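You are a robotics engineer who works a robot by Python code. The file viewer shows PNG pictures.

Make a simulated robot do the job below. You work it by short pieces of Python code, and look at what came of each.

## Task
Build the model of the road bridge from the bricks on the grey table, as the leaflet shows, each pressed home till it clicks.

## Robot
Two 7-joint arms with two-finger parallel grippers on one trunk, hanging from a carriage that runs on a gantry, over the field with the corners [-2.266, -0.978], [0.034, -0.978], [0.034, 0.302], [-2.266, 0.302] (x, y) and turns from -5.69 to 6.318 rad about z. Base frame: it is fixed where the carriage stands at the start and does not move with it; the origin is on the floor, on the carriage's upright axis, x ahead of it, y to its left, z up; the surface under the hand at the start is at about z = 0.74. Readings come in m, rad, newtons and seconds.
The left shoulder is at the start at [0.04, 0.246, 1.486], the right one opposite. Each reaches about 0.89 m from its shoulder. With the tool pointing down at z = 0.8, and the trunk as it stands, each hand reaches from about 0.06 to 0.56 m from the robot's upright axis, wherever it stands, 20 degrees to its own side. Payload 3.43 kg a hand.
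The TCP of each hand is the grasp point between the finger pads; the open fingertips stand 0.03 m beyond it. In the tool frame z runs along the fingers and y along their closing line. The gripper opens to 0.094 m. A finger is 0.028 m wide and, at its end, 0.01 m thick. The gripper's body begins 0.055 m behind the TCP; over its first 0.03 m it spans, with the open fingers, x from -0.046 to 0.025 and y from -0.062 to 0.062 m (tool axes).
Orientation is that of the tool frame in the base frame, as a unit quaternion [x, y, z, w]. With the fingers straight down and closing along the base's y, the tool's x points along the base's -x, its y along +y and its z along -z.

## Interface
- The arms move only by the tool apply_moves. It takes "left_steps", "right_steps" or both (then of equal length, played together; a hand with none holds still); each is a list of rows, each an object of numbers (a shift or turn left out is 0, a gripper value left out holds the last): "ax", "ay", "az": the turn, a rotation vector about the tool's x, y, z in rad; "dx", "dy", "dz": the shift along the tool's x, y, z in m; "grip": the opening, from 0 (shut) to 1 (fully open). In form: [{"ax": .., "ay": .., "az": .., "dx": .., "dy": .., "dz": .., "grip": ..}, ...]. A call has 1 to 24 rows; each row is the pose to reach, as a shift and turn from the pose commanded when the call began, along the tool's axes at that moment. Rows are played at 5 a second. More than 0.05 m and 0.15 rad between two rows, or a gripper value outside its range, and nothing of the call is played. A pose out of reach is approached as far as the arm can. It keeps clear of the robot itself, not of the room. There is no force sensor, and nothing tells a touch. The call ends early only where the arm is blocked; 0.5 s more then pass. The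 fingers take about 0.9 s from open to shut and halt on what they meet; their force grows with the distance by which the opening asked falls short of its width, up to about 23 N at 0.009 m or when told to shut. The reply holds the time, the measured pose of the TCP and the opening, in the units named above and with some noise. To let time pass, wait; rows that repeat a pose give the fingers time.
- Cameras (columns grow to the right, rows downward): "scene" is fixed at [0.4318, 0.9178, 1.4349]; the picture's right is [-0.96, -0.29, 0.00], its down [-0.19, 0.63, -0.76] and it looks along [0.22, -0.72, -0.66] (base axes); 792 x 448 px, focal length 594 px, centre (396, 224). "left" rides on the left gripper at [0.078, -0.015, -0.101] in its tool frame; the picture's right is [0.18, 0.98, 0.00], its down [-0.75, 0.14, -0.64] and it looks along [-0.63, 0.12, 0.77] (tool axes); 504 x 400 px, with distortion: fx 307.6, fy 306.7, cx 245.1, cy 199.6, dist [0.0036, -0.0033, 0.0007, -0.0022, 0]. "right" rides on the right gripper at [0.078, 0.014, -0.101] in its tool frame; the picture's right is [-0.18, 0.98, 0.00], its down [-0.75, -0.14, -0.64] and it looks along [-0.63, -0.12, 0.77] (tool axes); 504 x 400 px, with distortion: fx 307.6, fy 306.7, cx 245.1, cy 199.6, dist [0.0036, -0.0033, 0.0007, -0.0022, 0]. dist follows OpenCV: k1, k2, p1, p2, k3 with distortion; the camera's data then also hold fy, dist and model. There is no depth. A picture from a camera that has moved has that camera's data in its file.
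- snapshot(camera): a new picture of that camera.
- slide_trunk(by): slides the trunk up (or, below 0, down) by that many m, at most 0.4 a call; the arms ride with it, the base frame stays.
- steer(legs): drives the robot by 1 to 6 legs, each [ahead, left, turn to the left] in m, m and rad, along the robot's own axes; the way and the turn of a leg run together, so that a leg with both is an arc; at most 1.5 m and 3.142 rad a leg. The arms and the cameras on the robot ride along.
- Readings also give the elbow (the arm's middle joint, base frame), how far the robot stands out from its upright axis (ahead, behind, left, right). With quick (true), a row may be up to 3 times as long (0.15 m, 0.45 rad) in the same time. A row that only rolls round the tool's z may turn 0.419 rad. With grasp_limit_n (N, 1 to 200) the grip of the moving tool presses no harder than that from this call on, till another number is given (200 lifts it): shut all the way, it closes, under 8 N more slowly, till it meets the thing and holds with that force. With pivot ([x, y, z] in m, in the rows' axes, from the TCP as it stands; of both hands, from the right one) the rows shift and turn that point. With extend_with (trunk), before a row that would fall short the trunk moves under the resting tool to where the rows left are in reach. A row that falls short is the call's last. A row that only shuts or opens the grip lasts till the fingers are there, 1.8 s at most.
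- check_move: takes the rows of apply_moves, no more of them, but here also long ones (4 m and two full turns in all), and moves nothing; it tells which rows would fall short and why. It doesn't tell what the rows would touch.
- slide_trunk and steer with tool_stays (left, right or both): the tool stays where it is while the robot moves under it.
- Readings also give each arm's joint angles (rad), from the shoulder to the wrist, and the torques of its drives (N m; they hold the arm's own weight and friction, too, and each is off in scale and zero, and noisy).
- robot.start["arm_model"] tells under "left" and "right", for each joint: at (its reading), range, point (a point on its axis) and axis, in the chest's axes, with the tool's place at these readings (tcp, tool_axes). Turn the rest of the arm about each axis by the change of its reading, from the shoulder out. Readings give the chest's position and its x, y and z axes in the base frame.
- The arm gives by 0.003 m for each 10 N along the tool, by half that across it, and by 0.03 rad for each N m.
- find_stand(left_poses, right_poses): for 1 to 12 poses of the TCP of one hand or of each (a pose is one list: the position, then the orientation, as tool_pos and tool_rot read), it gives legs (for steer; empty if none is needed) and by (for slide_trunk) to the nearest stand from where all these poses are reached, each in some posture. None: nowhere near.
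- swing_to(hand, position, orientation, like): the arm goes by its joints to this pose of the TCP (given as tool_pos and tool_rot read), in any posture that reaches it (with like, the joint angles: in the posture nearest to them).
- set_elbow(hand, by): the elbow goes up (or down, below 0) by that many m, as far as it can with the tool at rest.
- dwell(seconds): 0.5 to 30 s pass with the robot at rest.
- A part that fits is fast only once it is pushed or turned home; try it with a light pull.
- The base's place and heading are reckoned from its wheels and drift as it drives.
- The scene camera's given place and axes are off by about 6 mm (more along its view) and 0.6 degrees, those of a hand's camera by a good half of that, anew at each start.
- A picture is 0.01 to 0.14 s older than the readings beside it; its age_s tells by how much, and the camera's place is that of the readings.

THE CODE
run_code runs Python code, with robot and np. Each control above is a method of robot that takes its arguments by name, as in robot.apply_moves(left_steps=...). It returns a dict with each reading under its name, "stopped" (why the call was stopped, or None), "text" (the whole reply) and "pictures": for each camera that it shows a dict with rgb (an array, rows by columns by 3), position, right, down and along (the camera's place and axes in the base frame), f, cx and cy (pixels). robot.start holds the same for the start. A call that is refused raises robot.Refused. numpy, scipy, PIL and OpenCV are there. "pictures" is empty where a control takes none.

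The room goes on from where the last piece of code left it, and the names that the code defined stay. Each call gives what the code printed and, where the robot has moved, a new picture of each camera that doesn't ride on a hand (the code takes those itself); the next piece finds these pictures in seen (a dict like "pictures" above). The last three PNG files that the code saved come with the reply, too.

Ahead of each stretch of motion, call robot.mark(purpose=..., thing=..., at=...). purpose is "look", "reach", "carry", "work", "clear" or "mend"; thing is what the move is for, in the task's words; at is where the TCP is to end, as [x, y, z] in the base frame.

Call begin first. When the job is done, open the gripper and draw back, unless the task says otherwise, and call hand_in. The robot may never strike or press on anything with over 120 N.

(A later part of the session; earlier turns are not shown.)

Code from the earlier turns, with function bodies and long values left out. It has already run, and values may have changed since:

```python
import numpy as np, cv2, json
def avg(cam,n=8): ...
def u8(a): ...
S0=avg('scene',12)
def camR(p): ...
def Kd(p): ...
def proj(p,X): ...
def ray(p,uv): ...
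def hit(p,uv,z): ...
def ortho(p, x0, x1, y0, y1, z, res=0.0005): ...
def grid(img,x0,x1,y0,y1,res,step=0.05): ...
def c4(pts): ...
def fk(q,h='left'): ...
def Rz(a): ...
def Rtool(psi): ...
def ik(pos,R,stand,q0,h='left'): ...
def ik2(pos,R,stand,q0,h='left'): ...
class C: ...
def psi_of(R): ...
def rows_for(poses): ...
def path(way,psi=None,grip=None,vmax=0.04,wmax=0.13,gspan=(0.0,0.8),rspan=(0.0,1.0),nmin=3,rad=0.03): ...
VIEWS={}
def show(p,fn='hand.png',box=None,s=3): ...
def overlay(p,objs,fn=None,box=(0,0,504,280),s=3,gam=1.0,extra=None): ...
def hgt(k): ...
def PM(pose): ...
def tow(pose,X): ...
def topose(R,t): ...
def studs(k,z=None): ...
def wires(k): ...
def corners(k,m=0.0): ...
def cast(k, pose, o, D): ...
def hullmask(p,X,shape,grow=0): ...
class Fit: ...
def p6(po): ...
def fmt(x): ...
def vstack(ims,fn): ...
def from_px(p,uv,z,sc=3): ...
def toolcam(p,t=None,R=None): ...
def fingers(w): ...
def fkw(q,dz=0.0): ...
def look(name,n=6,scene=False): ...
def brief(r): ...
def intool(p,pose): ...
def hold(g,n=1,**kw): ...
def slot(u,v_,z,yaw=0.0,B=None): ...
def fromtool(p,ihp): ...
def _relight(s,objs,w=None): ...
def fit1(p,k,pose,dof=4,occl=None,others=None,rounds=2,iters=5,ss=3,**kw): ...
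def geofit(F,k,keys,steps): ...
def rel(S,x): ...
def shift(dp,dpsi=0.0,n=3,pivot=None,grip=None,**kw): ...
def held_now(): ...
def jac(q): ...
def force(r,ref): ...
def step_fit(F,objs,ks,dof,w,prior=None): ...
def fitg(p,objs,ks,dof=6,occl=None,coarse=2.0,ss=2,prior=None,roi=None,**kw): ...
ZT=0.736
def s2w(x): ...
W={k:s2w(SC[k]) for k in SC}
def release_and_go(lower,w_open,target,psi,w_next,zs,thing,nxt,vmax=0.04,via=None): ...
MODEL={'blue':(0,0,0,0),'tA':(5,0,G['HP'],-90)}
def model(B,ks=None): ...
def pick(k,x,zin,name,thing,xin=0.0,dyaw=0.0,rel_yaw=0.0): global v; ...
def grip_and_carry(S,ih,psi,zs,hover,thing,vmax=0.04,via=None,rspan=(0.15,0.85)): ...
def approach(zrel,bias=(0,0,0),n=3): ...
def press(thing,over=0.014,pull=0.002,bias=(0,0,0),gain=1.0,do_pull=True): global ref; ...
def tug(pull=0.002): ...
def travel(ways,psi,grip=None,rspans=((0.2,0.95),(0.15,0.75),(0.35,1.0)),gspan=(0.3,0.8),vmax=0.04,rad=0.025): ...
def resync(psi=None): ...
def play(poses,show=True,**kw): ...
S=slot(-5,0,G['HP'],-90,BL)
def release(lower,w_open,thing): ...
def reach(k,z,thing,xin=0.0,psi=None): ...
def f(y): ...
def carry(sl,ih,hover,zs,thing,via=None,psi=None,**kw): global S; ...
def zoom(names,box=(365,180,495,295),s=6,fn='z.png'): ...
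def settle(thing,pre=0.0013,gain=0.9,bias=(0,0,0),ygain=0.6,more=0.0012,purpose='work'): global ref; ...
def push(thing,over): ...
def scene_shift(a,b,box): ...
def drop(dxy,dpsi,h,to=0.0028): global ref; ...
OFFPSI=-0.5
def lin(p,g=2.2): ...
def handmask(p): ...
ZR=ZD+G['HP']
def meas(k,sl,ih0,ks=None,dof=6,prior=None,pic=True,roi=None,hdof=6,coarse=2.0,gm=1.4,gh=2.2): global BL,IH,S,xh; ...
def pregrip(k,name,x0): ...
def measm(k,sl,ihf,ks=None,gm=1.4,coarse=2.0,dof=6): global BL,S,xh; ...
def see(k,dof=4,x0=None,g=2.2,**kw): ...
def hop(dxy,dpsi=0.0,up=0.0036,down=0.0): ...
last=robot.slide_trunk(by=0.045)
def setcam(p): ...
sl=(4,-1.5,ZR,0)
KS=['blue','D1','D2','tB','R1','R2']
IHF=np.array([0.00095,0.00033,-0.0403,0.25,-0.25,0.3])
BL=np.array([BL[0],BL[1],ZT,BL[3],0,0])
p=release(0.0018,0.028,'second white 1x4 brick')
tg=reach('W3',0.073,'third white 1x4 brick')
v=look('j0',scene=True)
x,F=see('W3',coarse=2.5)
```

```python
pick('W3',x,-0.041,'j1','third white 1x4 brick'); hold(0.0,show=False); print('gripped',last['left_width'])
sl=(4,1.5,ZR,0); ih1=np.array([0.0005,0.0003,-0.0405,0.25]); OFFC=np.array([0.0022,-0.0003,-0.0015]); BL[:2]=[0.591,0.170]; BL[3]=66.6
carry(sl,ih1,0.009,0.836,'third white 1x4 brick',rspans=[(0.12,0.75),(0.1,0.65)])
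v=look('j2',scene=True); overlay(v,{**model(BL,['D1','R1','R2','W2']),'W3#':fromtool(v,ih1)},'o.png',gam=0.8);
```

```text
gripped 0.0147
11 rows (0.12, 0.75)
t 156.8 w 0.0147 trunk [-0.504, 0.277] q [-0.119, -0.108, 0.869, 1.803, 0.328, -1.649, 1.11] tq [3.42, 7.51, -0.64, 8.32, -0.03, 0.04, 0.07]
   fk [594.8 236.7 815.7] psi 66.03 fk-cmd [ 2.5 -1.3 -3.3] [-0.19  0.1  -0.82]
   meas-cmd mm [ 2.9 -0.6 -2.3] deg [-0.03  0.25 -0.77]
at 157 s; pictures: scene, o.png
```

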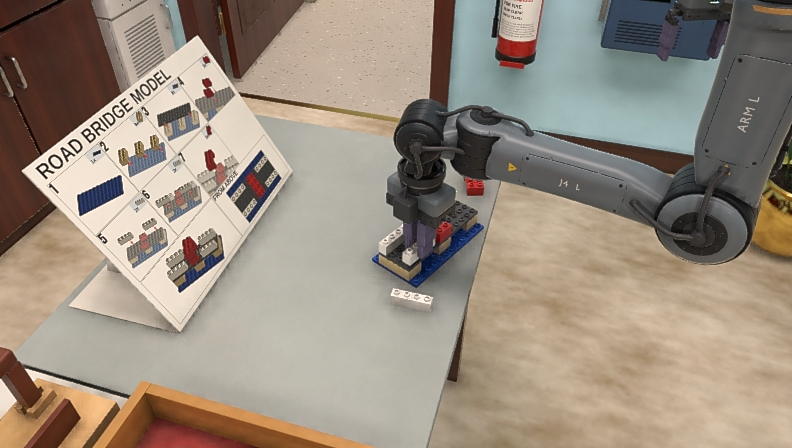

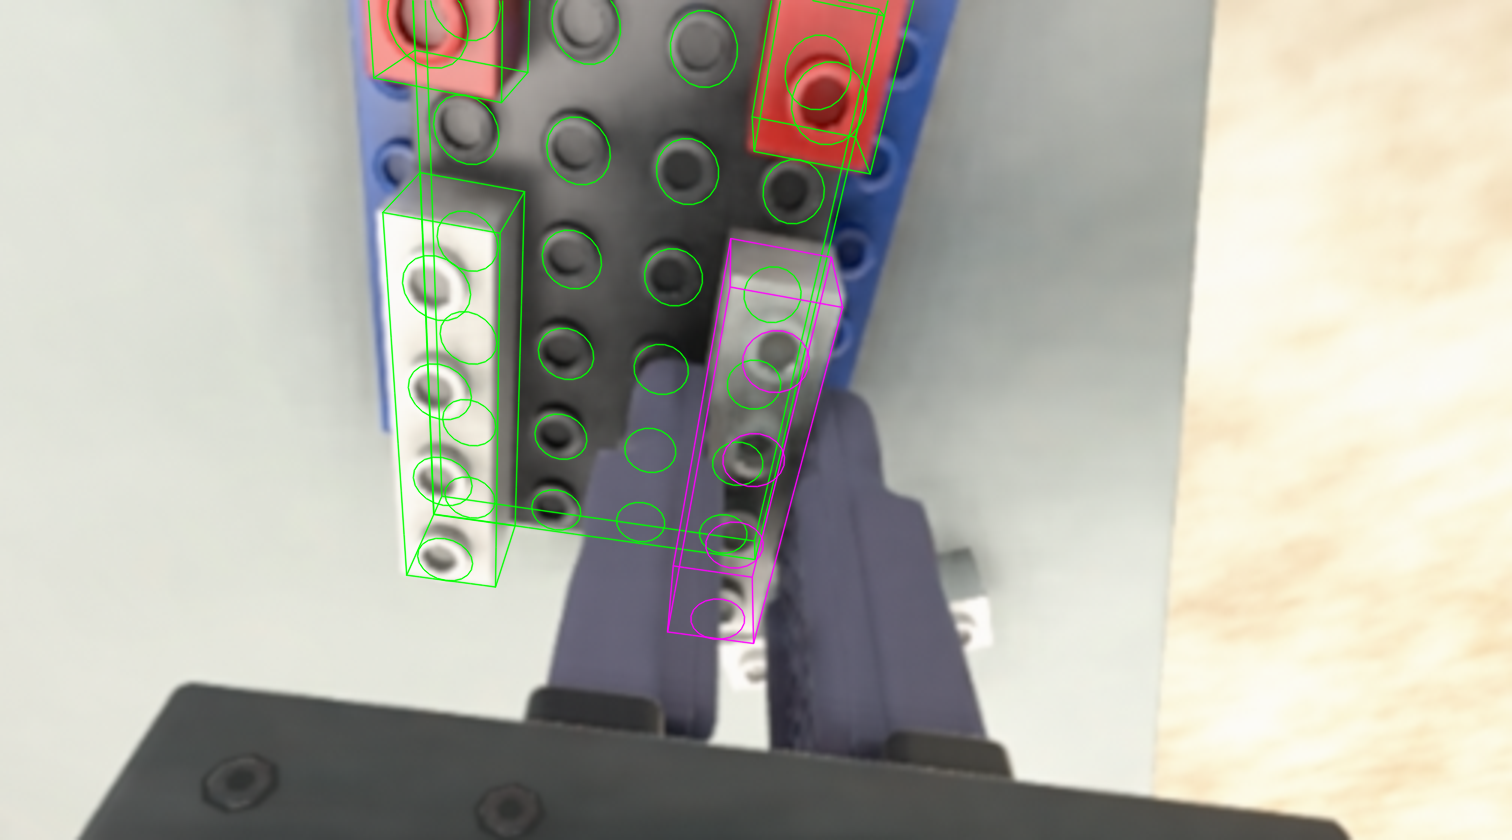

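```python
ih1=pregrip('W3','j1',x); KS=['blue','D1','D2','tB','R1','R2','W2']
meas('W3',sl,[ih1[0],0.0002,ih1[2],0.2,-0.25,0.2],ks=KS,hdof=4,coarse=2.5,gh=1.6);
```

```text
before closing [575.96 497.57 735.25 mm | 55.42 0.00 0.00] in hand [-1.05 -1.49 -41.28 mm | -0.00 -0.09 -0.17] rms 9.6
plate [591.57 169.23 736.41 mm | 66.47 -0.40 0.02] rms 5.9 mx 0.03
held in hand [-1.15 0.14 -40.79 mm | 0.16 -0.25 0.20] sd [0.02 0.09 0.16 mm | 0.07 0.00 0.00] rms 9.2 mx 0.01
slot in hand [1.28 0.09 -47.81 mm | 0.44 -0.16 0.17]
held rel. slot [-2.45 0.05 7.01 mm | -0.27 -0.09 0.04]
at 157 s; pictures: fit.png
```

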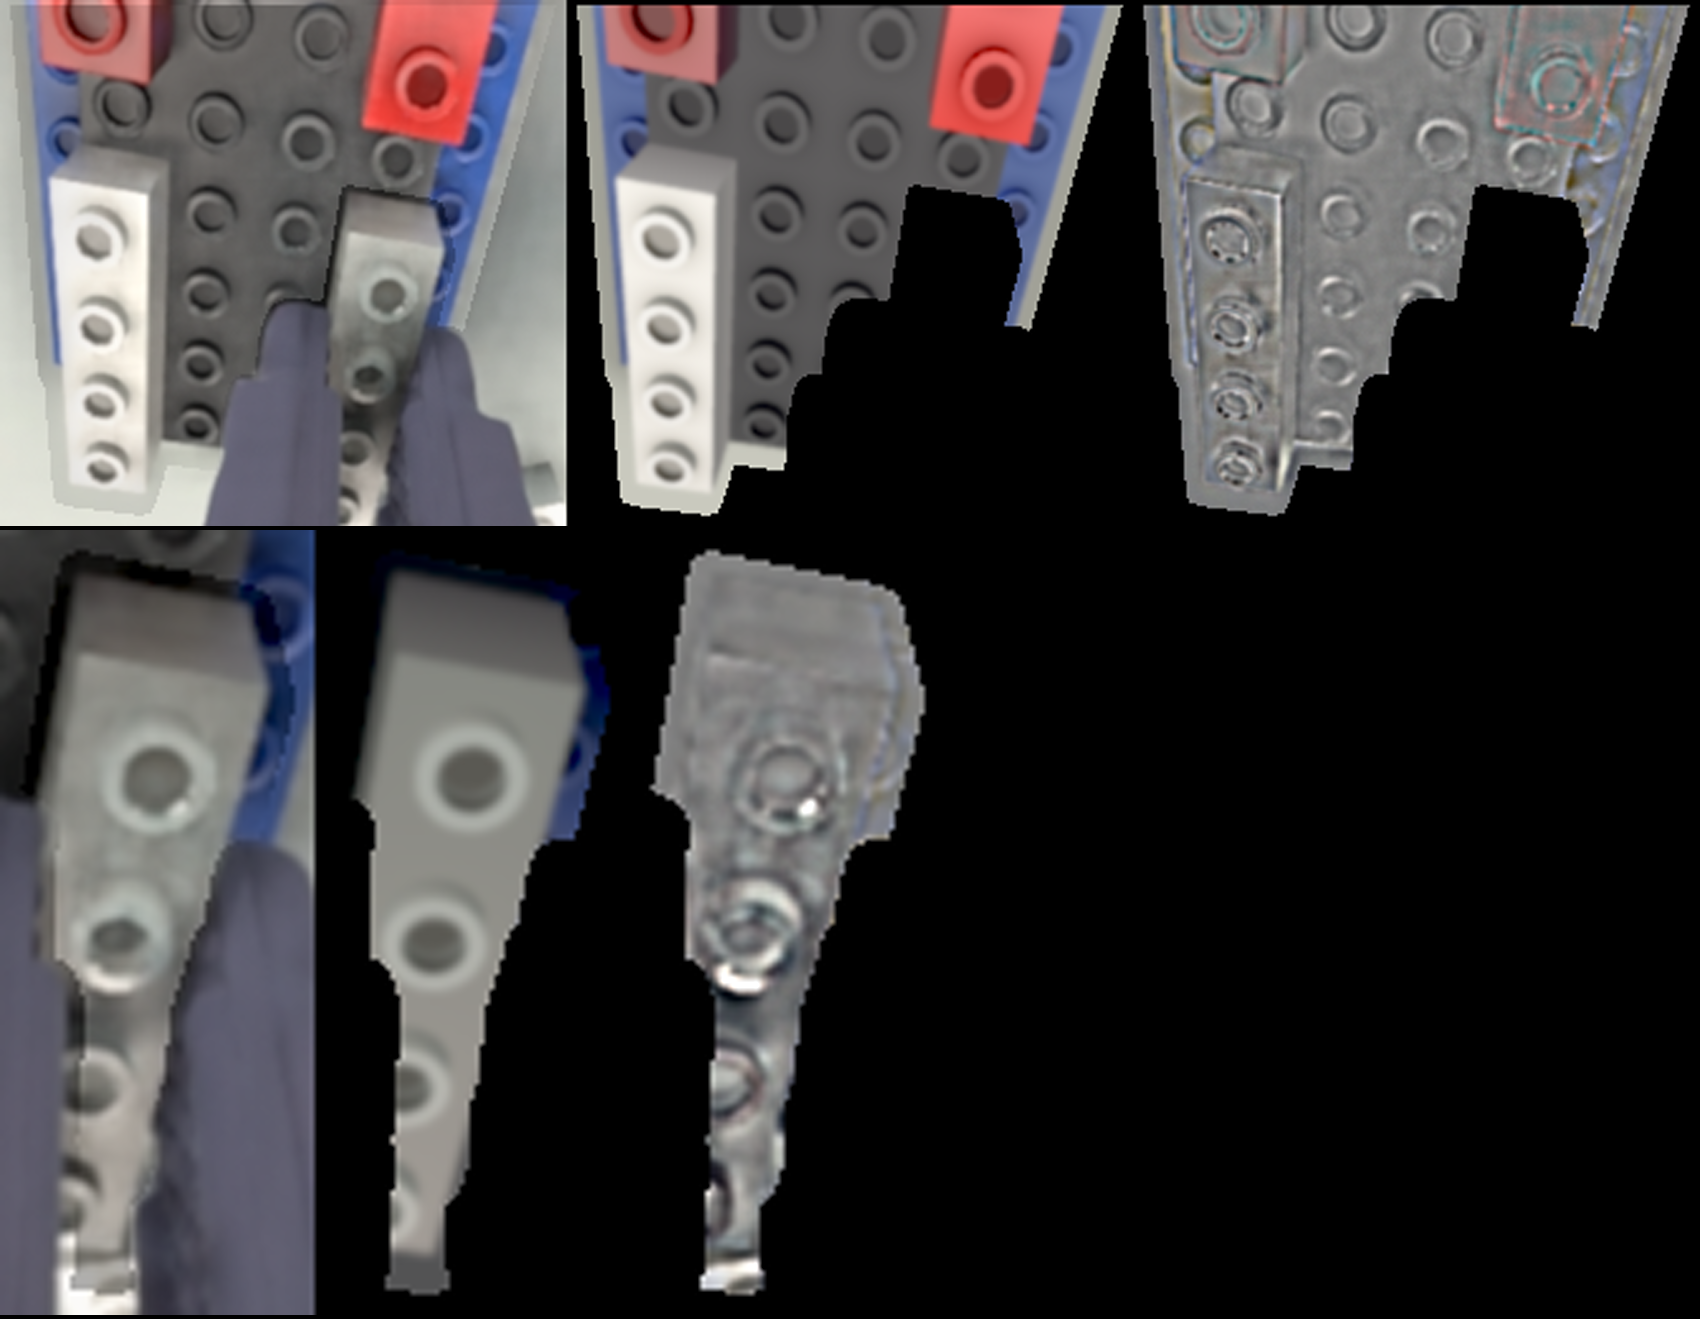

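```python
IHF=np.array([-0.00105,0.00033,-0.0411,0.24,-0.25,0.3]); xh=fromtool(v,IHF); print(fmt(rel(S,xh))); approach(0.0058,(-0.0005,0.0001,0),n=2); v=look('j3',4)
```

```text
[-2.34 0.24 6.71 mm | -0.20 -0.09 0.14]
t 157.6 w 0.0147 trunk [-0.504, 0.277] q [-0.119, -0.108, 0.874, 1.799, 0.33, -1.648, 1.112] tq [3.35, 6.54, -0.24, 8.86, -0.03, 0.02, 0.07]
   fk [594.7 239.1 814.4] psi 66.55 fk-cmd [ 1.6 -0.6 -3.7] [-0.09  0.25 -0.5 ]
   meas-cmd mm [ 1.8 -0.2 -3. ] deg [-0.06  0.1  -0.46]
at 158 s; pictures: scene
```

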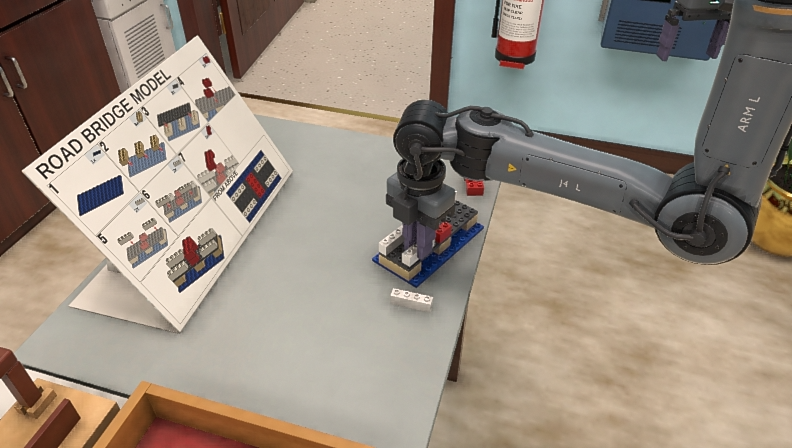

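```python
measm('W3',sl,IHF,KS);
```

```text
plate [591.05 170.21 735.77 mm | 66.51 -0.37 0.19] rms 5.9 mx 0.03
slot in hand [-0.23 -0.28 -47.06 mm | -0.04 -0.16 0.24]
held rel. slot [-0.85 0.59 5.95 mm | 0.28 -0.09 0.06]
at 158 s; pictures: none, as the robot has not moved
```

```python
robot.mark(purpose='work',thing='third white 1x4 brick',at=[float(c) for c in S[:3]+[0,0,0.041]])
drop([0.0007,-0.0004],-0.12,0.0059,to=0.0023); v=look('j4',4)
```

```text
t 158.4 w 0.0147 trunk [-0.504, 0.277] q [-0.117, -0.11, 0.878, 1.792, 0.33, -1.641, 1.108] tq [3.17, 6.66, -0.26, 7.8, -0.06, 0.1, 0.06]
   fk [594.6 239.9 811.7] psi 66.57 fk-cmd [ 0.8 -0.3 -2.8] [-0.07  0.27 -0.36]
   meas-cmd mm [ 1.9 -1.3 -1.6] deg [-0.06  0.1  -0.44]
force [ 2.  -0.2 -3.6]
at 158 s; pictures: scene
```

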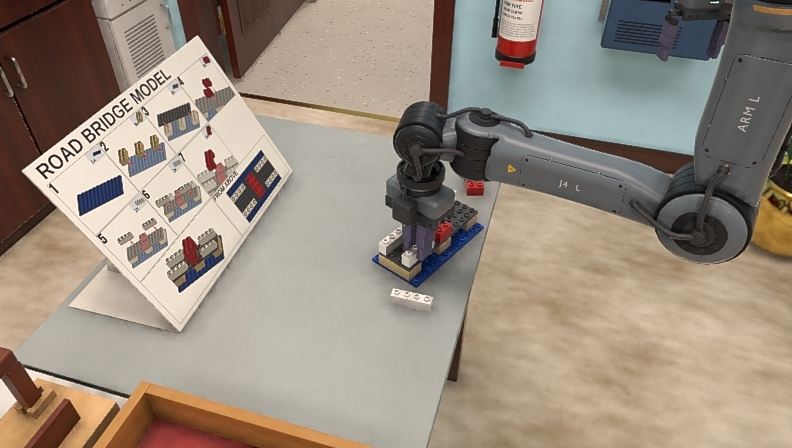

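```python
measm('W3',sl,IHF,KS);
```

```text
plate [590.32 170.43 735.27 mm | 66.68 -0.35 0.23] rms 5.8 mx 0.02
slot in hand [-1.06 0.19 -44.90 mm | 0.12 -0.15 0.24]
held rel. slot [-0.00 0.13 3.80 mm | 0.12 -0.10 0.06]
at 158 s; pictures: none, as the robot has not moved
```

```python
push('third white 1x4 brick',0.009); vp=look('j5p',2); tug(0.0018); v=look('j5',4,scene=True)
```

```text
t 159.6 w 0.0147 trunk [-0.504, 0.277] q [-0.112, -0.112, 0.883, 1.78, 0.328, -1.627, 1.1] tq [1.43, 4.89, 0.06, 2.29, 0.03, 1.43, 0.13]
   fk [595.5 239.8 807.9] psi 66.30 fk-cmd [ 1.7 -0.3  4.7] [-0.1   0.11 -0.63]
   meas-cmd mm [ 3.  -1.1  7.1] deg [-0.16  0.03 -0.5 ]
force [  9.5  -0.6 -23.1]
t 160.7 w 0.0147 trunk [-0.504, 0.277] q [-0.12, -0.112, 0.874, 1.789, 0.333, -1.628, 1.108] tq [3.86, 8.02, -0.42, 9.57, 0.11, -0.13, 0.11]
   fk [594.4 239.9 809.5] psi 66.53 fk-cmd [ 0.7 -0.2 -4.5] [ 0.08 -0.12 -0.4 ]
   meas-cmd mm [ 1.6 -0.3 -3.9] deg [ 0.06 -0.1  -0.44]
force [1.3 0.  1.9]
at 161 s; pictures: scene
```

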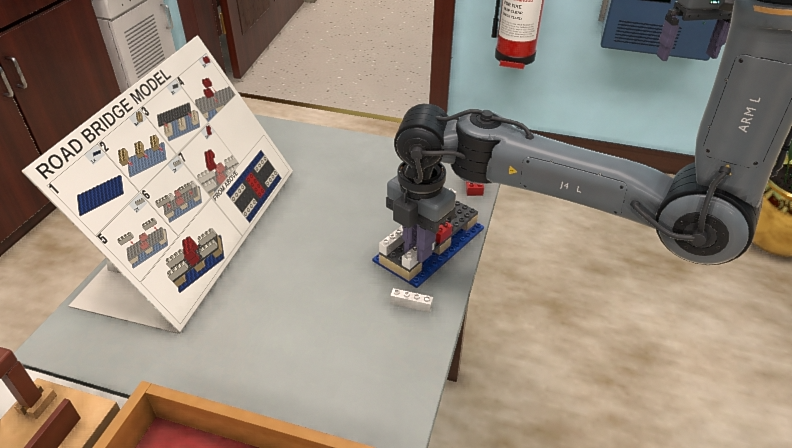

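```python
v=VIEWS['j5p']; measm('W3',sl,IHF,KS); v=VIEWS['j5']; BL[2]+=0.001; meas('W3',sl,IHF,KS,hdof=4,pic=False,gh=1.6);
```

```text
plate [591.06 170.46 735.26 mm | 66.52 -0.28 0.26] rms 5.8 mx 0.03
slot in hand [-1.06 0.33 -40.97 mm | 0.22 0.07 0.22]
held rel. slot [0.01 0.00 -0.13 mm | 0.02 -0.32 0.08]
plate [590.59 170.75 736.61 mm | 66.73 -0.09 0.06] rms 6.3 mx 0.02
held in hand [-1.30 0.06 -40.49 mm | 0.17 -0.25 0.30] sd [0.02 0.08 0.15 mm | 0.06 0.00 0.00] rms 10.1 mx 0.00
slot in hand [-1.06 0.28 -41.00 mm | 0.21 0.09 0.23]
held rel. slot [-0.24 -0.22 0.50 mm | -0.03 -0.34 0.07]
at 161 s; pictures: none, as the robot has not moved
```

```python
MODEL['W3']=sl; BL=np.array([BL[0],BL[1],ZT,BL[3],0,0])
p=release(0.0018,0.028,'third white 1x4 brick')
OFFC=np.array([0.0025,-0.001,-0.0028])
tg=reach('W1',0.074,'last white 1x4 brick')
print('corner',tow(BL,[[0.096,0.032,0],[0.096,0.048,0]]).round(4),W['W1'])
travel([[[p[0],p[1],0.844],[tg[0],tg[1],0.842],tg]],W['W1'][3]-OFFPSI,0.029/0.094,rspans=[(0.2,0.8),(0.25,0.85)],rad=0.012)
v=look('k0',scene=True); overlay(v,{k:W[k] for k in['W1']},'o.png');
```

```text
opened 0.0285
corner [[0.5991 0.2716 0.736 ]
 [0.5844 0.2779 0.736 ]] [0.58399536 0.31186435 0.736      0.27886224 0.         0.        ]
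20 rows (0.2, 0.8)
t 165.9 w 0.0285 trunk [-0.504, 0.277] q [-0.059, -0.208, 1.239, 1.84, -0.126, -1.627, 0.045] tq [1.76, 6.96, -1.06, 8.16, 0.01, 0.03, 0.09]
   fk [583.3 313.7 810.2] psi 0.41 fk-cmd [ 1.8  0.9 -2.6] [-0.26  0.1  -0.37]
   meas-cmd mm [ 3.1 -0.2 -1.5] deg [-0.23 -0.   -0.32]
at 166 s; pictures: scene, o.png
```

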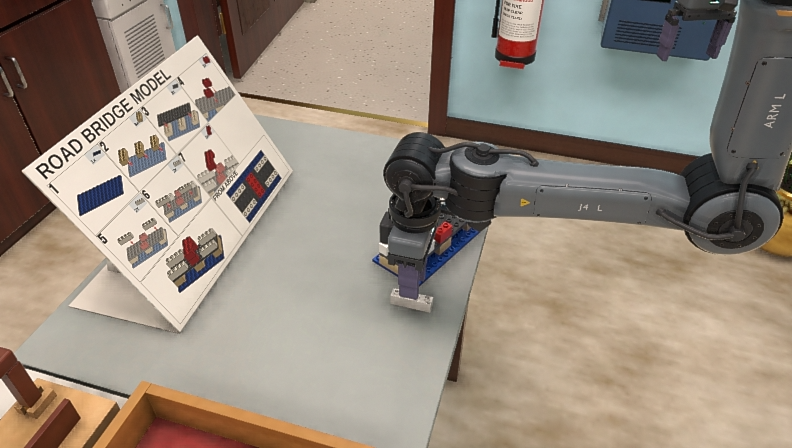

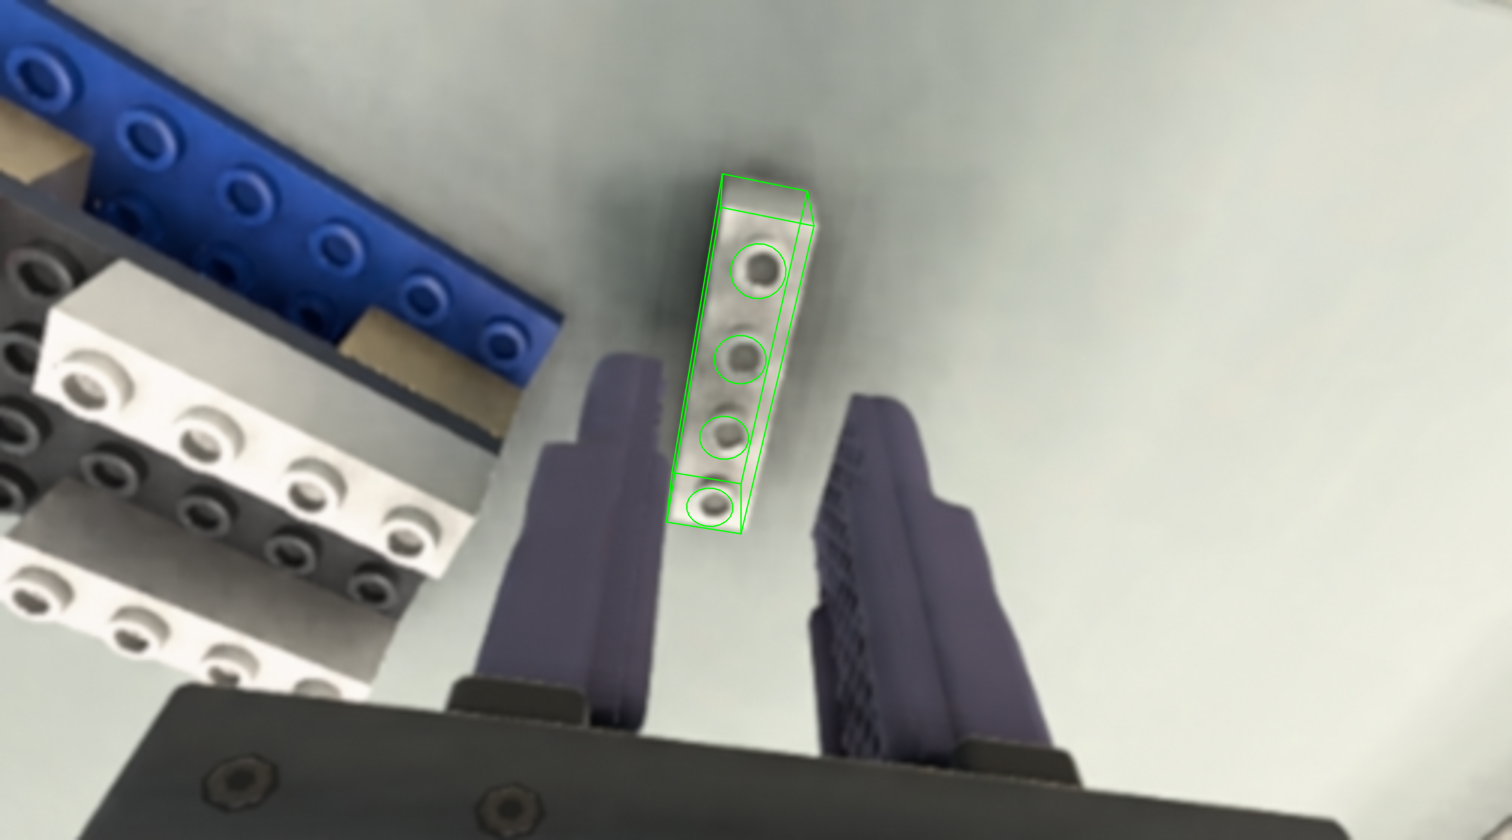

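```python
x,F=see('W1',coarse=2.5); vstack([F.pic(4,gam=0.6)],'fit.png')
```

```text
W1 [583.65 312.65 735.27 mm | 0.47 0.00 0.00] sd [0.07 0.02 0.14 mm | 0.05 0.00 0.00] rms 8.8 mx 0.02 in hand [0.47 -0.74 -74.95 mm | 0.05 0.26 -0.11]
at 166 s; pictures: fit.png
```

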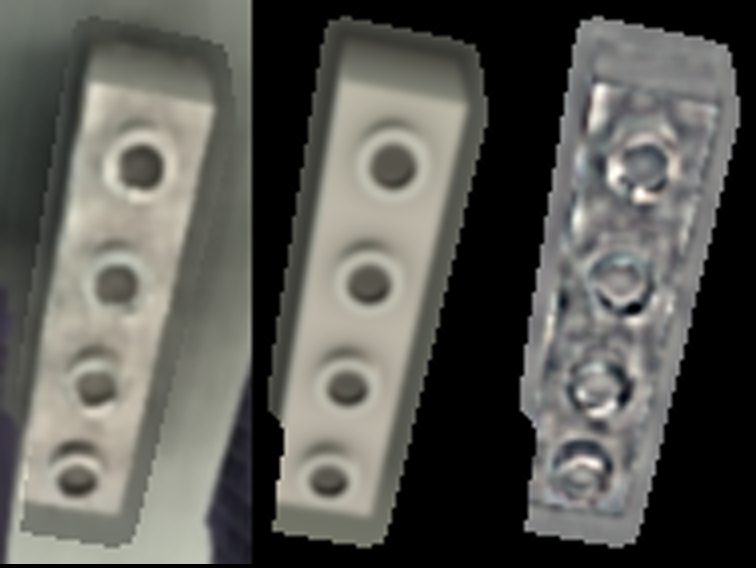

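```python
pick('W1',x,-0.0412,'k1','last white 1x4 brick'); hold(0.0,show=False); print('gripped',last['left_width'])
sl=(-4,1.5,ZR,0); ih1=np.array([0.0003,0.0003,-0.041,0.25]); OFFC=np.array([0.0012,0.0,-0.003]); BL[:2]=[0.5906,0.1706]; BL[3]=66.6
carry(sl,ih1,0.009,0.85,'last white 1x4 brick',rspans=[(0.22,0.8),(0.18,0.75)],rad=0.015)
v=look('k2',scene=True); overlay(v,{**model(BL,['D2','R1','R2','W4']),'W1#':fromtool(v,ih1)},'o.png',gam=0.8);
```

```text
gripped 0.0148
21 rows (0.22, 0.8)
t 172.5 w 0.0148 trunk [-0.504, 0.277] q [-0.173, -0.054, 0.466, 1.827, 0.394, -1.651, 1.454] tq [5.5, 4.65, -0.62, 8.33, -0.09, 0.12, 0.03]
   fk [542.1 122.4 818.1] psi 66.26 fk-cmd [-0.   1.4 -2.9] [-0.17 -0.12 -0.59]
   meas-cmd mm [ 1.1  1.  -1.8] deg [-0.29 -0.19 -0.52]
at 172 s; pictures: scene, o.png
```

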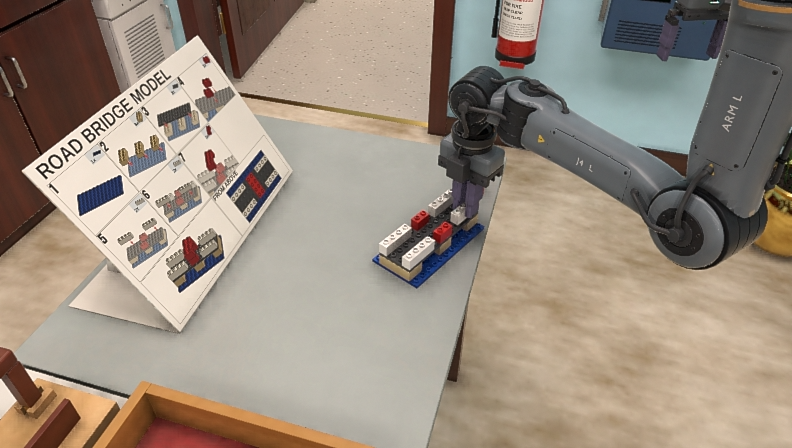

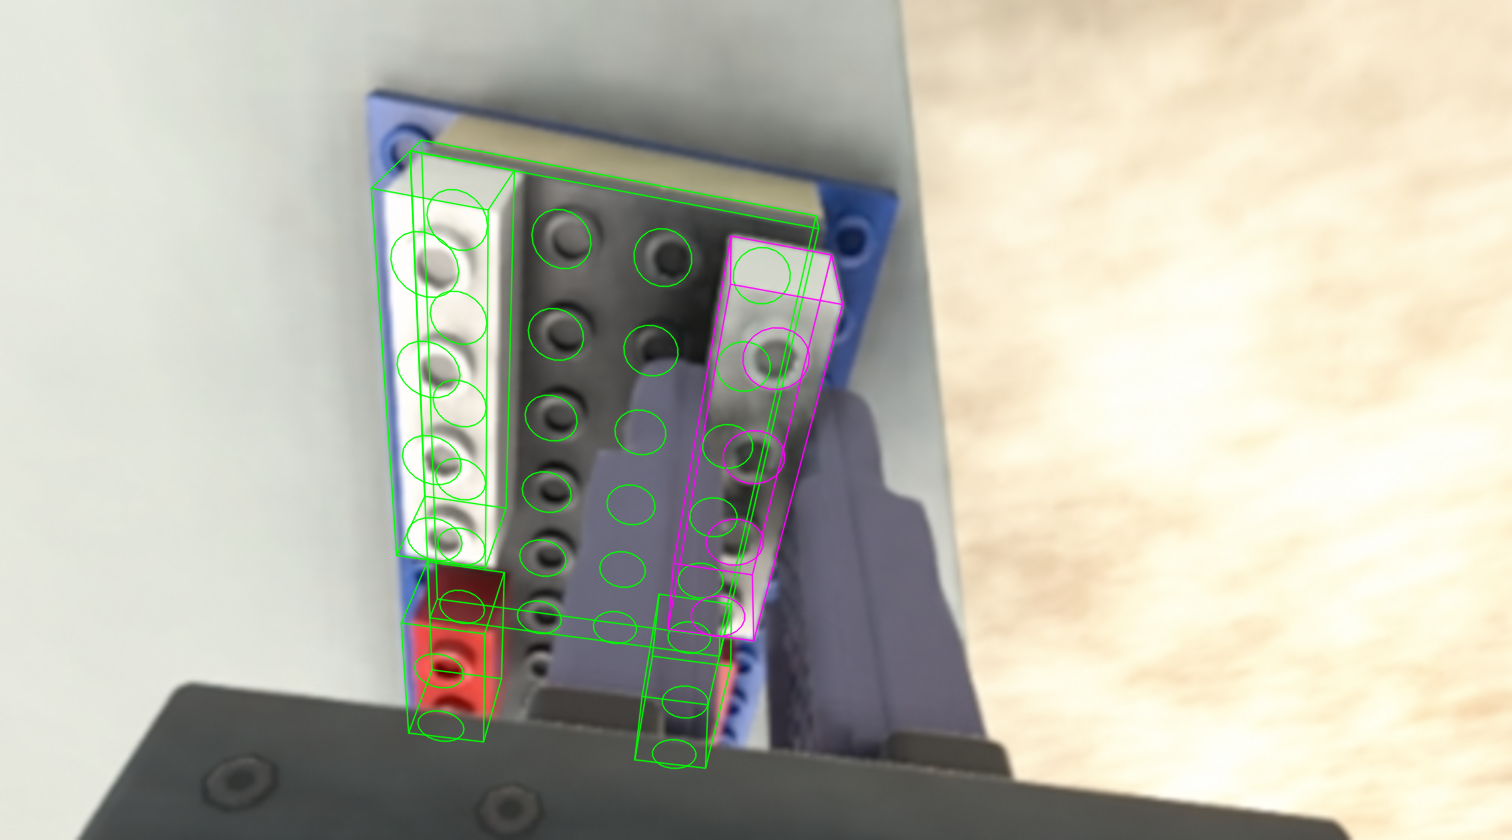

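```python
ih1=pregrip('W1','k1',x); KS=['blue','D2','D1','tC','R1','R2','W4']
meas('W1',sl,[ih1[0],0.0002,ih1[2],0.2,-0.25,0.2],ks=KS,hdof=4,coarse=2.5,gh=1.6);
```

```text
before closing [584.07 311.79 735.78 mm | 0.01 0.00 0.00] in hand [0.14 0.12 -41.35 mm | -0.31 0.27 -0.11] rms 9.4
plate [589.28 171.43 734.65 mm | 66.65 -0.20 0.22] rms 5.9 mx 0.03
held in hand [0.33 0.10 -41.30 mm | 0.12 -0.25 0.20] sd [0.02 0.06 0.11 mm | 0.06 0.00 0.00] rms 8.8 mx 0.02
slot in hand [-0.00 0.23 -51.09 mm | 0.40 0.30 0.17]
held rel. slot [0.31 -0.08 9.80 mm | -0.28 -0.55 0.04]
at 172 s; pictures: fit.png
```

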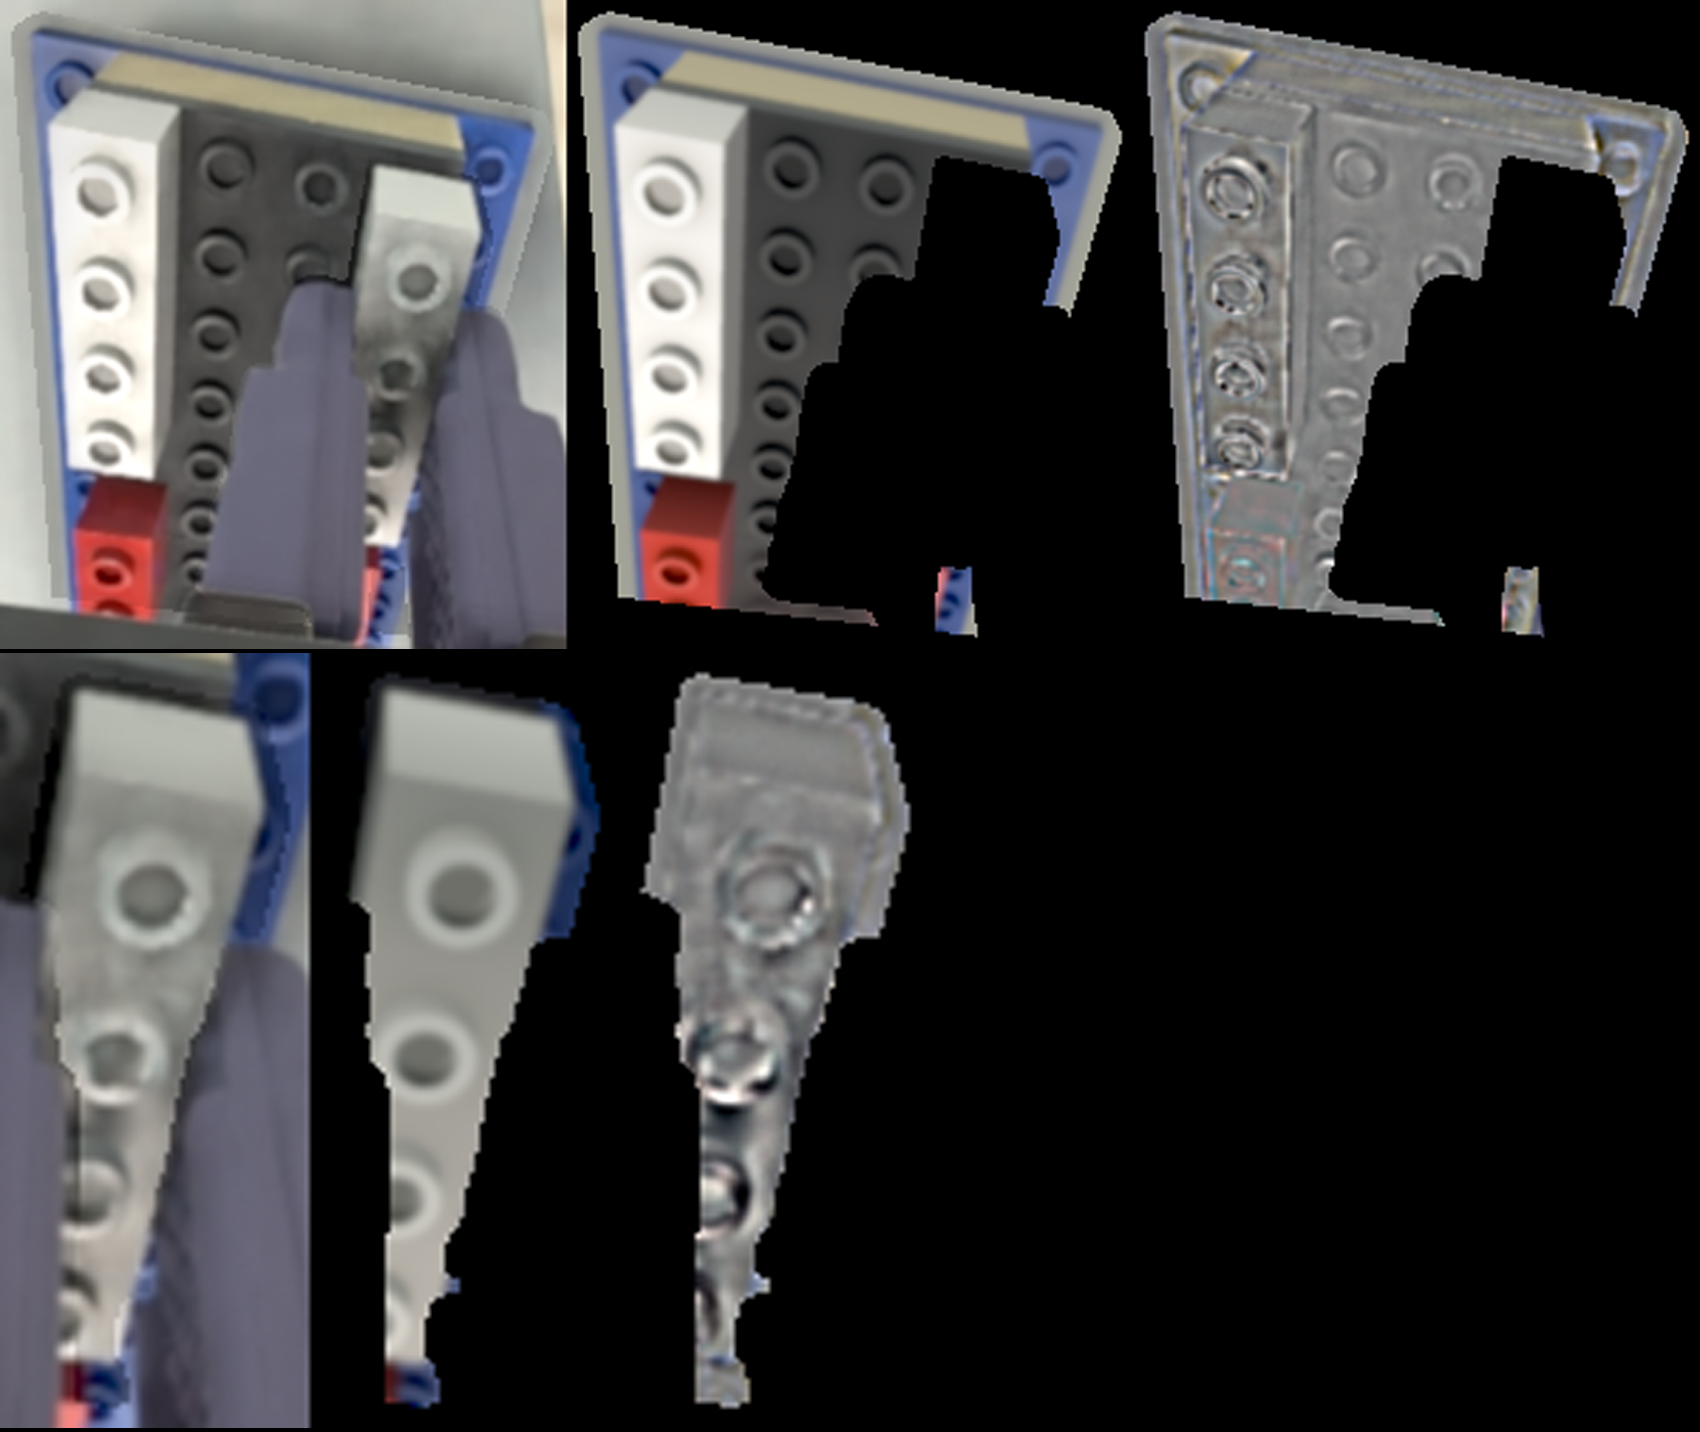

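```python
IHF=np.array([0.0003,0.0003,-0.0415,0.22,-0.2,0.2]); xh=fromtool(v,IHF); print(fmt(rel(S,xh))); approach(0.0057,(0.0001,0,0),n=2); v=look('k3',4)
```

```text
[0.28 0.12 9.59 mm | -0.18 -0.50 0.04]
t 173.2 w 0.0148 trunk [-0.504, 0.277] q [-0.168, -0.058, 0.468, 1.815, 0.394, -1.642, 1.45] tq [6.06, 4.05, -0.25, 7.83, -0.03, 0.08, -0.01]
   fk [541.8 121.  814.5] psi 66.20 fk-cmd [-0.4  0.2 -2.6] [-0.22 -0.01 -0.83]
   meas-cmd mm [ 0.7  0.6 -1. ] deg [-0.29 -0.19 -0.7 ]
at 173 s; pictures: scene
```

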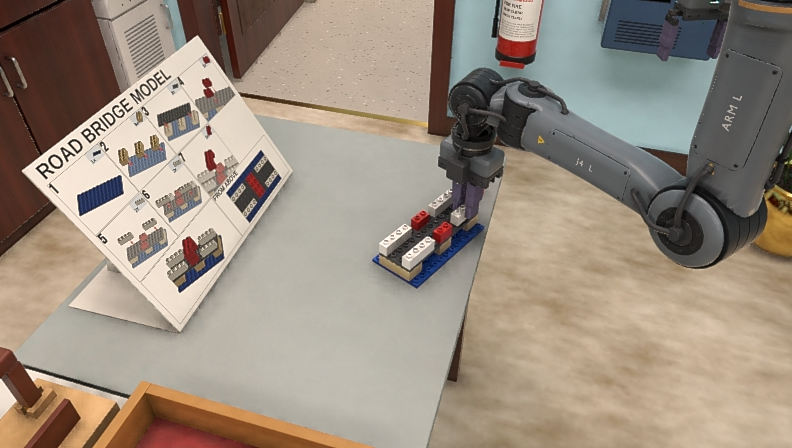

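```python
measm('W1',sl,IHF,KS);
```

```text
plate [588.54 171.12 734.42 mm | 66.66 -0.19 0.30] rms 5.8 mx 0.02
slot in hand [0.86 0.88 -47.67 mm | 0.46 0.29 0.10]
held rel. slot [-0.58 -0.54 6.17 mm | -0.24 -0.49 0.11]
at 173 s; pictures: none, as the robot has not moved
```

```python
robot.mark(purpose='work',thing='last white 1x4 brick',at=[float(c) for c in S[:3]+[0,0,0.0415]])
drop([0.0003,0.0003],0.1,0.006,to=0.0023); v=look('k4',4)
```

```text
t 174.2 w 0.0148 trunk [-0.504, 0.277] q [-0.166, -0.054, 0.468, 1.803, 0.398, -1.641, 1.456] tq [4.89, 4.33, -0.5, 7.99, -0.15, 0.21, 0.07]
   fk [542.5 122.5 811.5] psi 66.75 fk-cmd [ 0.5  1.3 -1.9] [ 0.17  0.22 -0.38]
   meas-cmd mm [ 1.9  0.8 -0.6] deg [ 0.19  0.13 -0.38]
force [-1.   1.6  0.9]
at 174 s; pictures: scene
```

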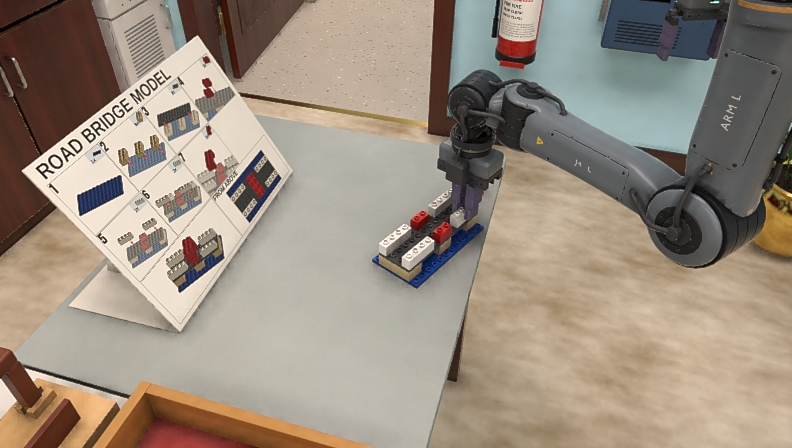

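```python
measm('W1',sl,IHF,KS);
```

```text
plate [589.17 172.39 734.67 mm | 66.94 -0.20 0.28] rms 5.3 mx 0.03
slot in hand [0.31 0.30 -44.43 mm | 0.19 -0.09 0.37]
held rel. slot [-0.03 -0.01 2.93 mm | 0.03 -0.11 -0.17]
at 174 s; pictures: none, as the robot has not moved
```

```python
push('last white 1x4 brick',0.009); vp=look('k5p',2); tug(0.0018); v=look('k5',4,scene=True)
```

```text
t 175.3 w 0.0149 trunk [-0.504, 0.277] q [-0.159, -0.059, 0.473, 1.789, 0.396, -1.632, 1.447] tq [2.75, 2.55, -0.08, 2.14, -0.11, 1.63, 0.03]
   fk [542.4 121.1 807.6] psi 66.47 fk-cmd [ 0.4 -0.1  5.5] [ 0.09  0.41 -0.66]
   meas-cmd mm [2.  0.1 6.7] deg [ 0.13  0.22 -0.54]
force [  5.5  -2.3 -19.8]
t 176.2 w 0.0148 trunk [-0.504, 0.277] q [-0.161, -0.058, 0.473, 1.798, 0.4, -1.635, 1.447] tq [6.16, 4.76, -0.21, 8.66, -0.1, 0.11, 0.05]
   fk [543.4 121.5 810.4] psi 66.68 fk-cmd [ 1.4  0.3 -2.5] [-0.08  0.17 -0.45]
   meas-cmd mm [ 1.8  0.4 -1.8] deg [-0.13  0.19 -0.54]
force [-0.1  0.8  2.5]
at 176 s; pictures: scene
```

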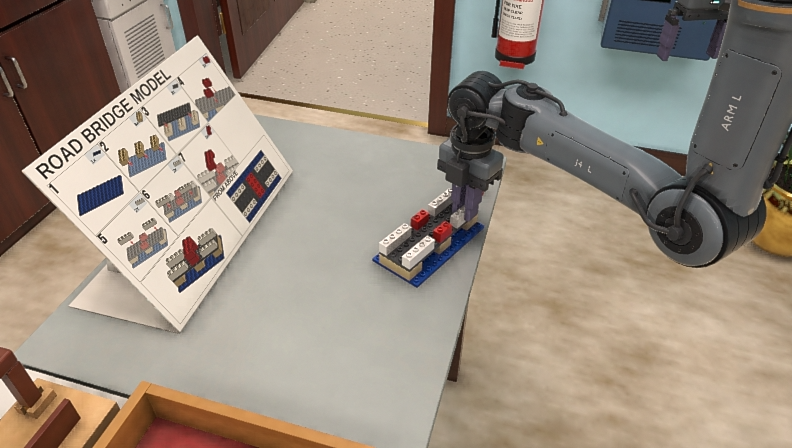

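```python
v=VIEWS['k5p']; measm('W1',sl,IHF,KS); v=VIEWS['k5']; BL[2]+=0.001; meas('W1',sl,IHF,KS,hdof=4,pic=False,gh=1.6)
o,F=fitg(lin(VIEWS['c2']),{'arch':W['arch']},'arch',dof=3,coarse=2.5,ss=3); print(fmt(W['arch']),fmt(o['arch']),F.rms); overlay(VIEWS['c2'],o,'o.png',box=(0,90,150,240),s=7)
show(S0,'z.png',box=(450,155,495,205),s=20)
```

```text
plate [589.04 171.01 734.23 mm | 66.83 -0.12 0.32] rms 6.1 mx 0.03
slot in hand [0.38 0.35 -41.02 mm | 0.36 -0.17 0.16]
held rel. slot [-0.08 -0.05 -0.48 mm | -0.14 -0.03 0.04]
plate [589.59 171.52 737.12 mm | 67.09 -0.09 0.71] rms 6.1 mx 0.05
held in hand [0.33 0.22 -40.78 mm | 0.32 -0.20 0.20] sd [0.02 0.06 0.10 mm | 0.05 0.00 0.00] rms 7.3 mx 0.02
slot in hand [0.36 0.45 -40.67 mm | 0.41 0.49 0.23]
held rel. slot [-0.03 -0.23 -0.11 mm | -0.09 -0.69 -0.02]
[553.02 -15.58 736.00 mm | -71.48 0.00 0.00] [552.66 -17.69 736.00 mm | -71.50 0.00 0.00] 5.06169747984552
at 176 s; pictures: o.png, z.png
```

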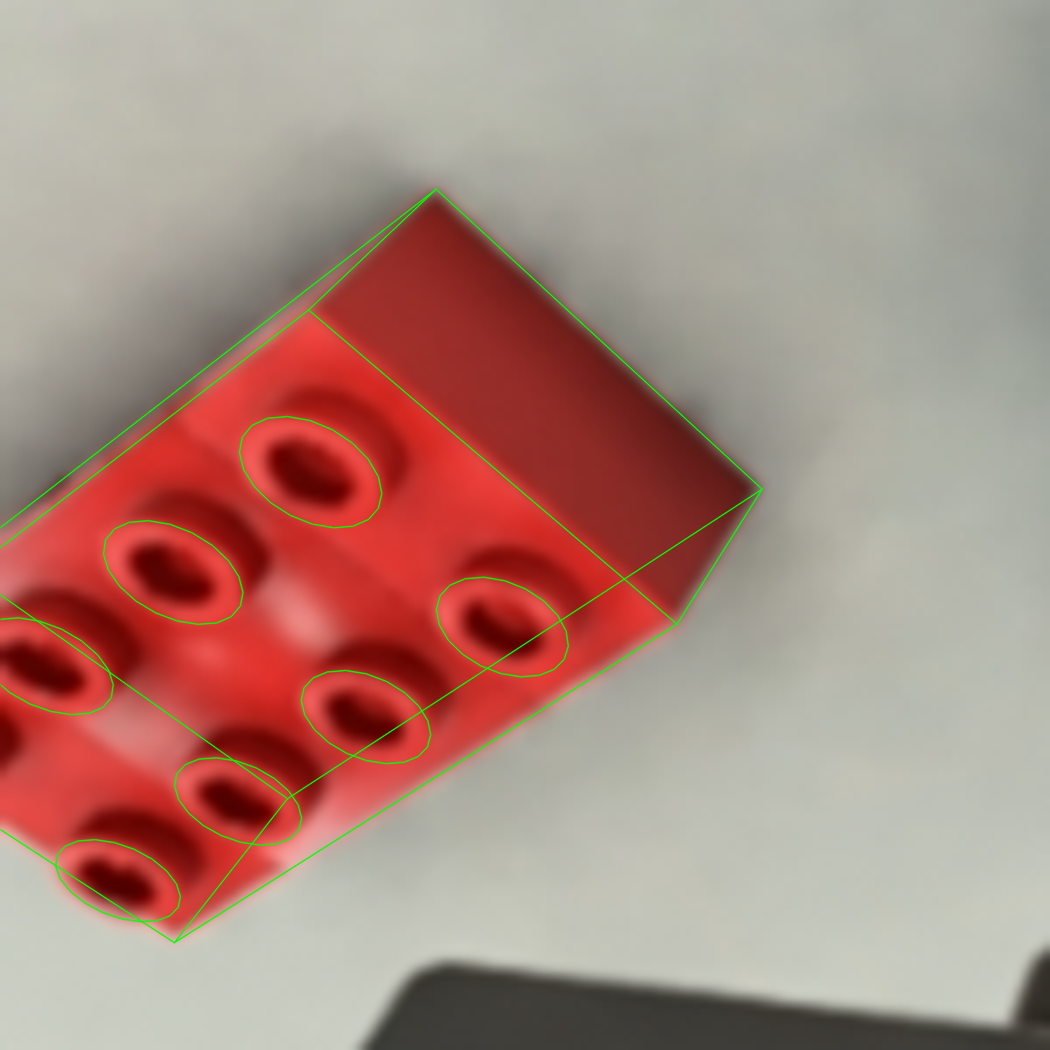

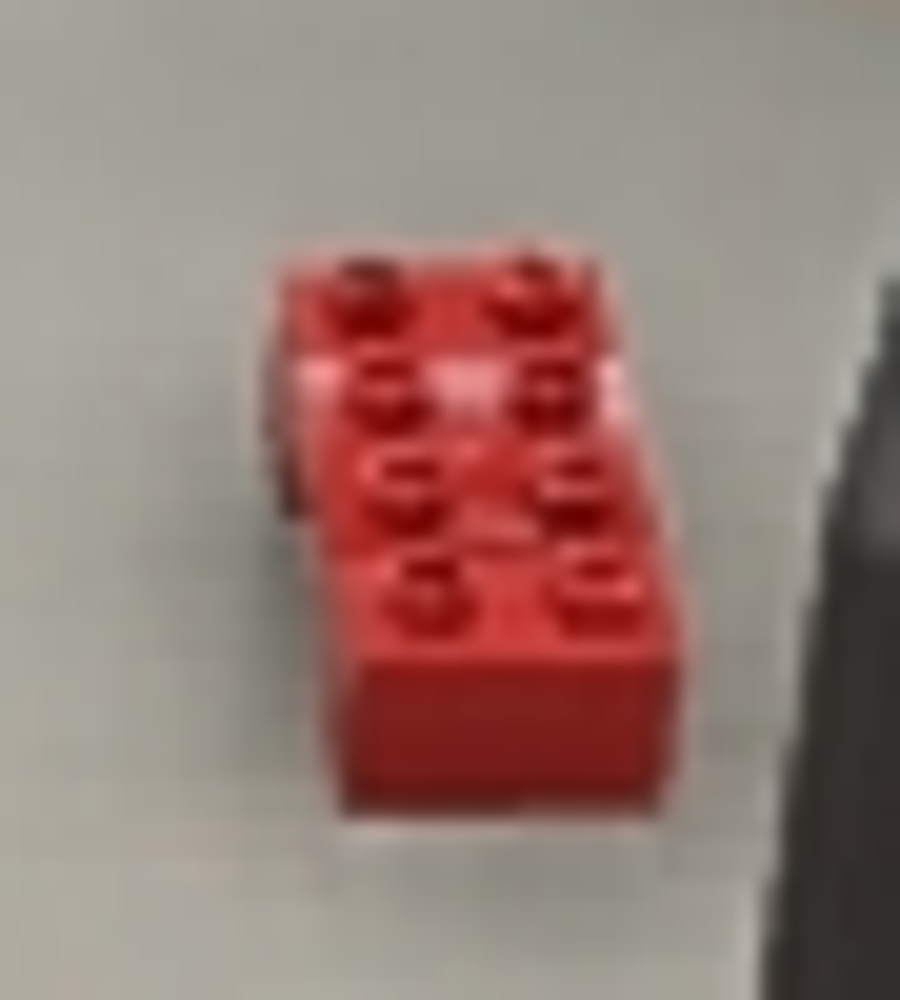

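```python
MODEL['W1']=sl; BL=np.array([BL[0],BL[1],ZT,BL[3],0,0]); W['arch']=o['arch'].copy()
p=release(0.003,0.028,'last white 1x4 brick')
OFFC=np.array([0.0,0.0005,-0.0025])
tg=reach('arch',0.072,'red arch brick')
travel([[[p[0],p[1],0.846],[0.549,0.03,0.84],tg]],W['arch'][3]+90-OFFPSI,0.082/0.094,rspans=[(0.3,1.0)],gspan=(0.4,0.9),rad=0.015)
v=look('l0',scene=True); overlay(v,{k:W[k] for k in['arch']},'o.png');
```

```text
opened 0.0284
13 rows (0.3, 1.0)
t 180.0 w 0.0815 trunk [-0.504, 0.277] q [0.105, 0.037, 0.311, 1.496, 0.056, -1.606, 1.117] tq [10.94, 4.2, -0.51, 8.54, -0.09, 0.02, 0.0]
   fk [554.1 -18.5 808.4] psi 18.78 fk-cmd [ 1.4 -0.3 -2.1] [-0.02 -0.1  -0.23]
   meas-cmd mm [ 0.5 -1.6 -0.2] deg [ 0.02 -0.11 -0.25]
at 180 s; pictures: scene, o.png
```

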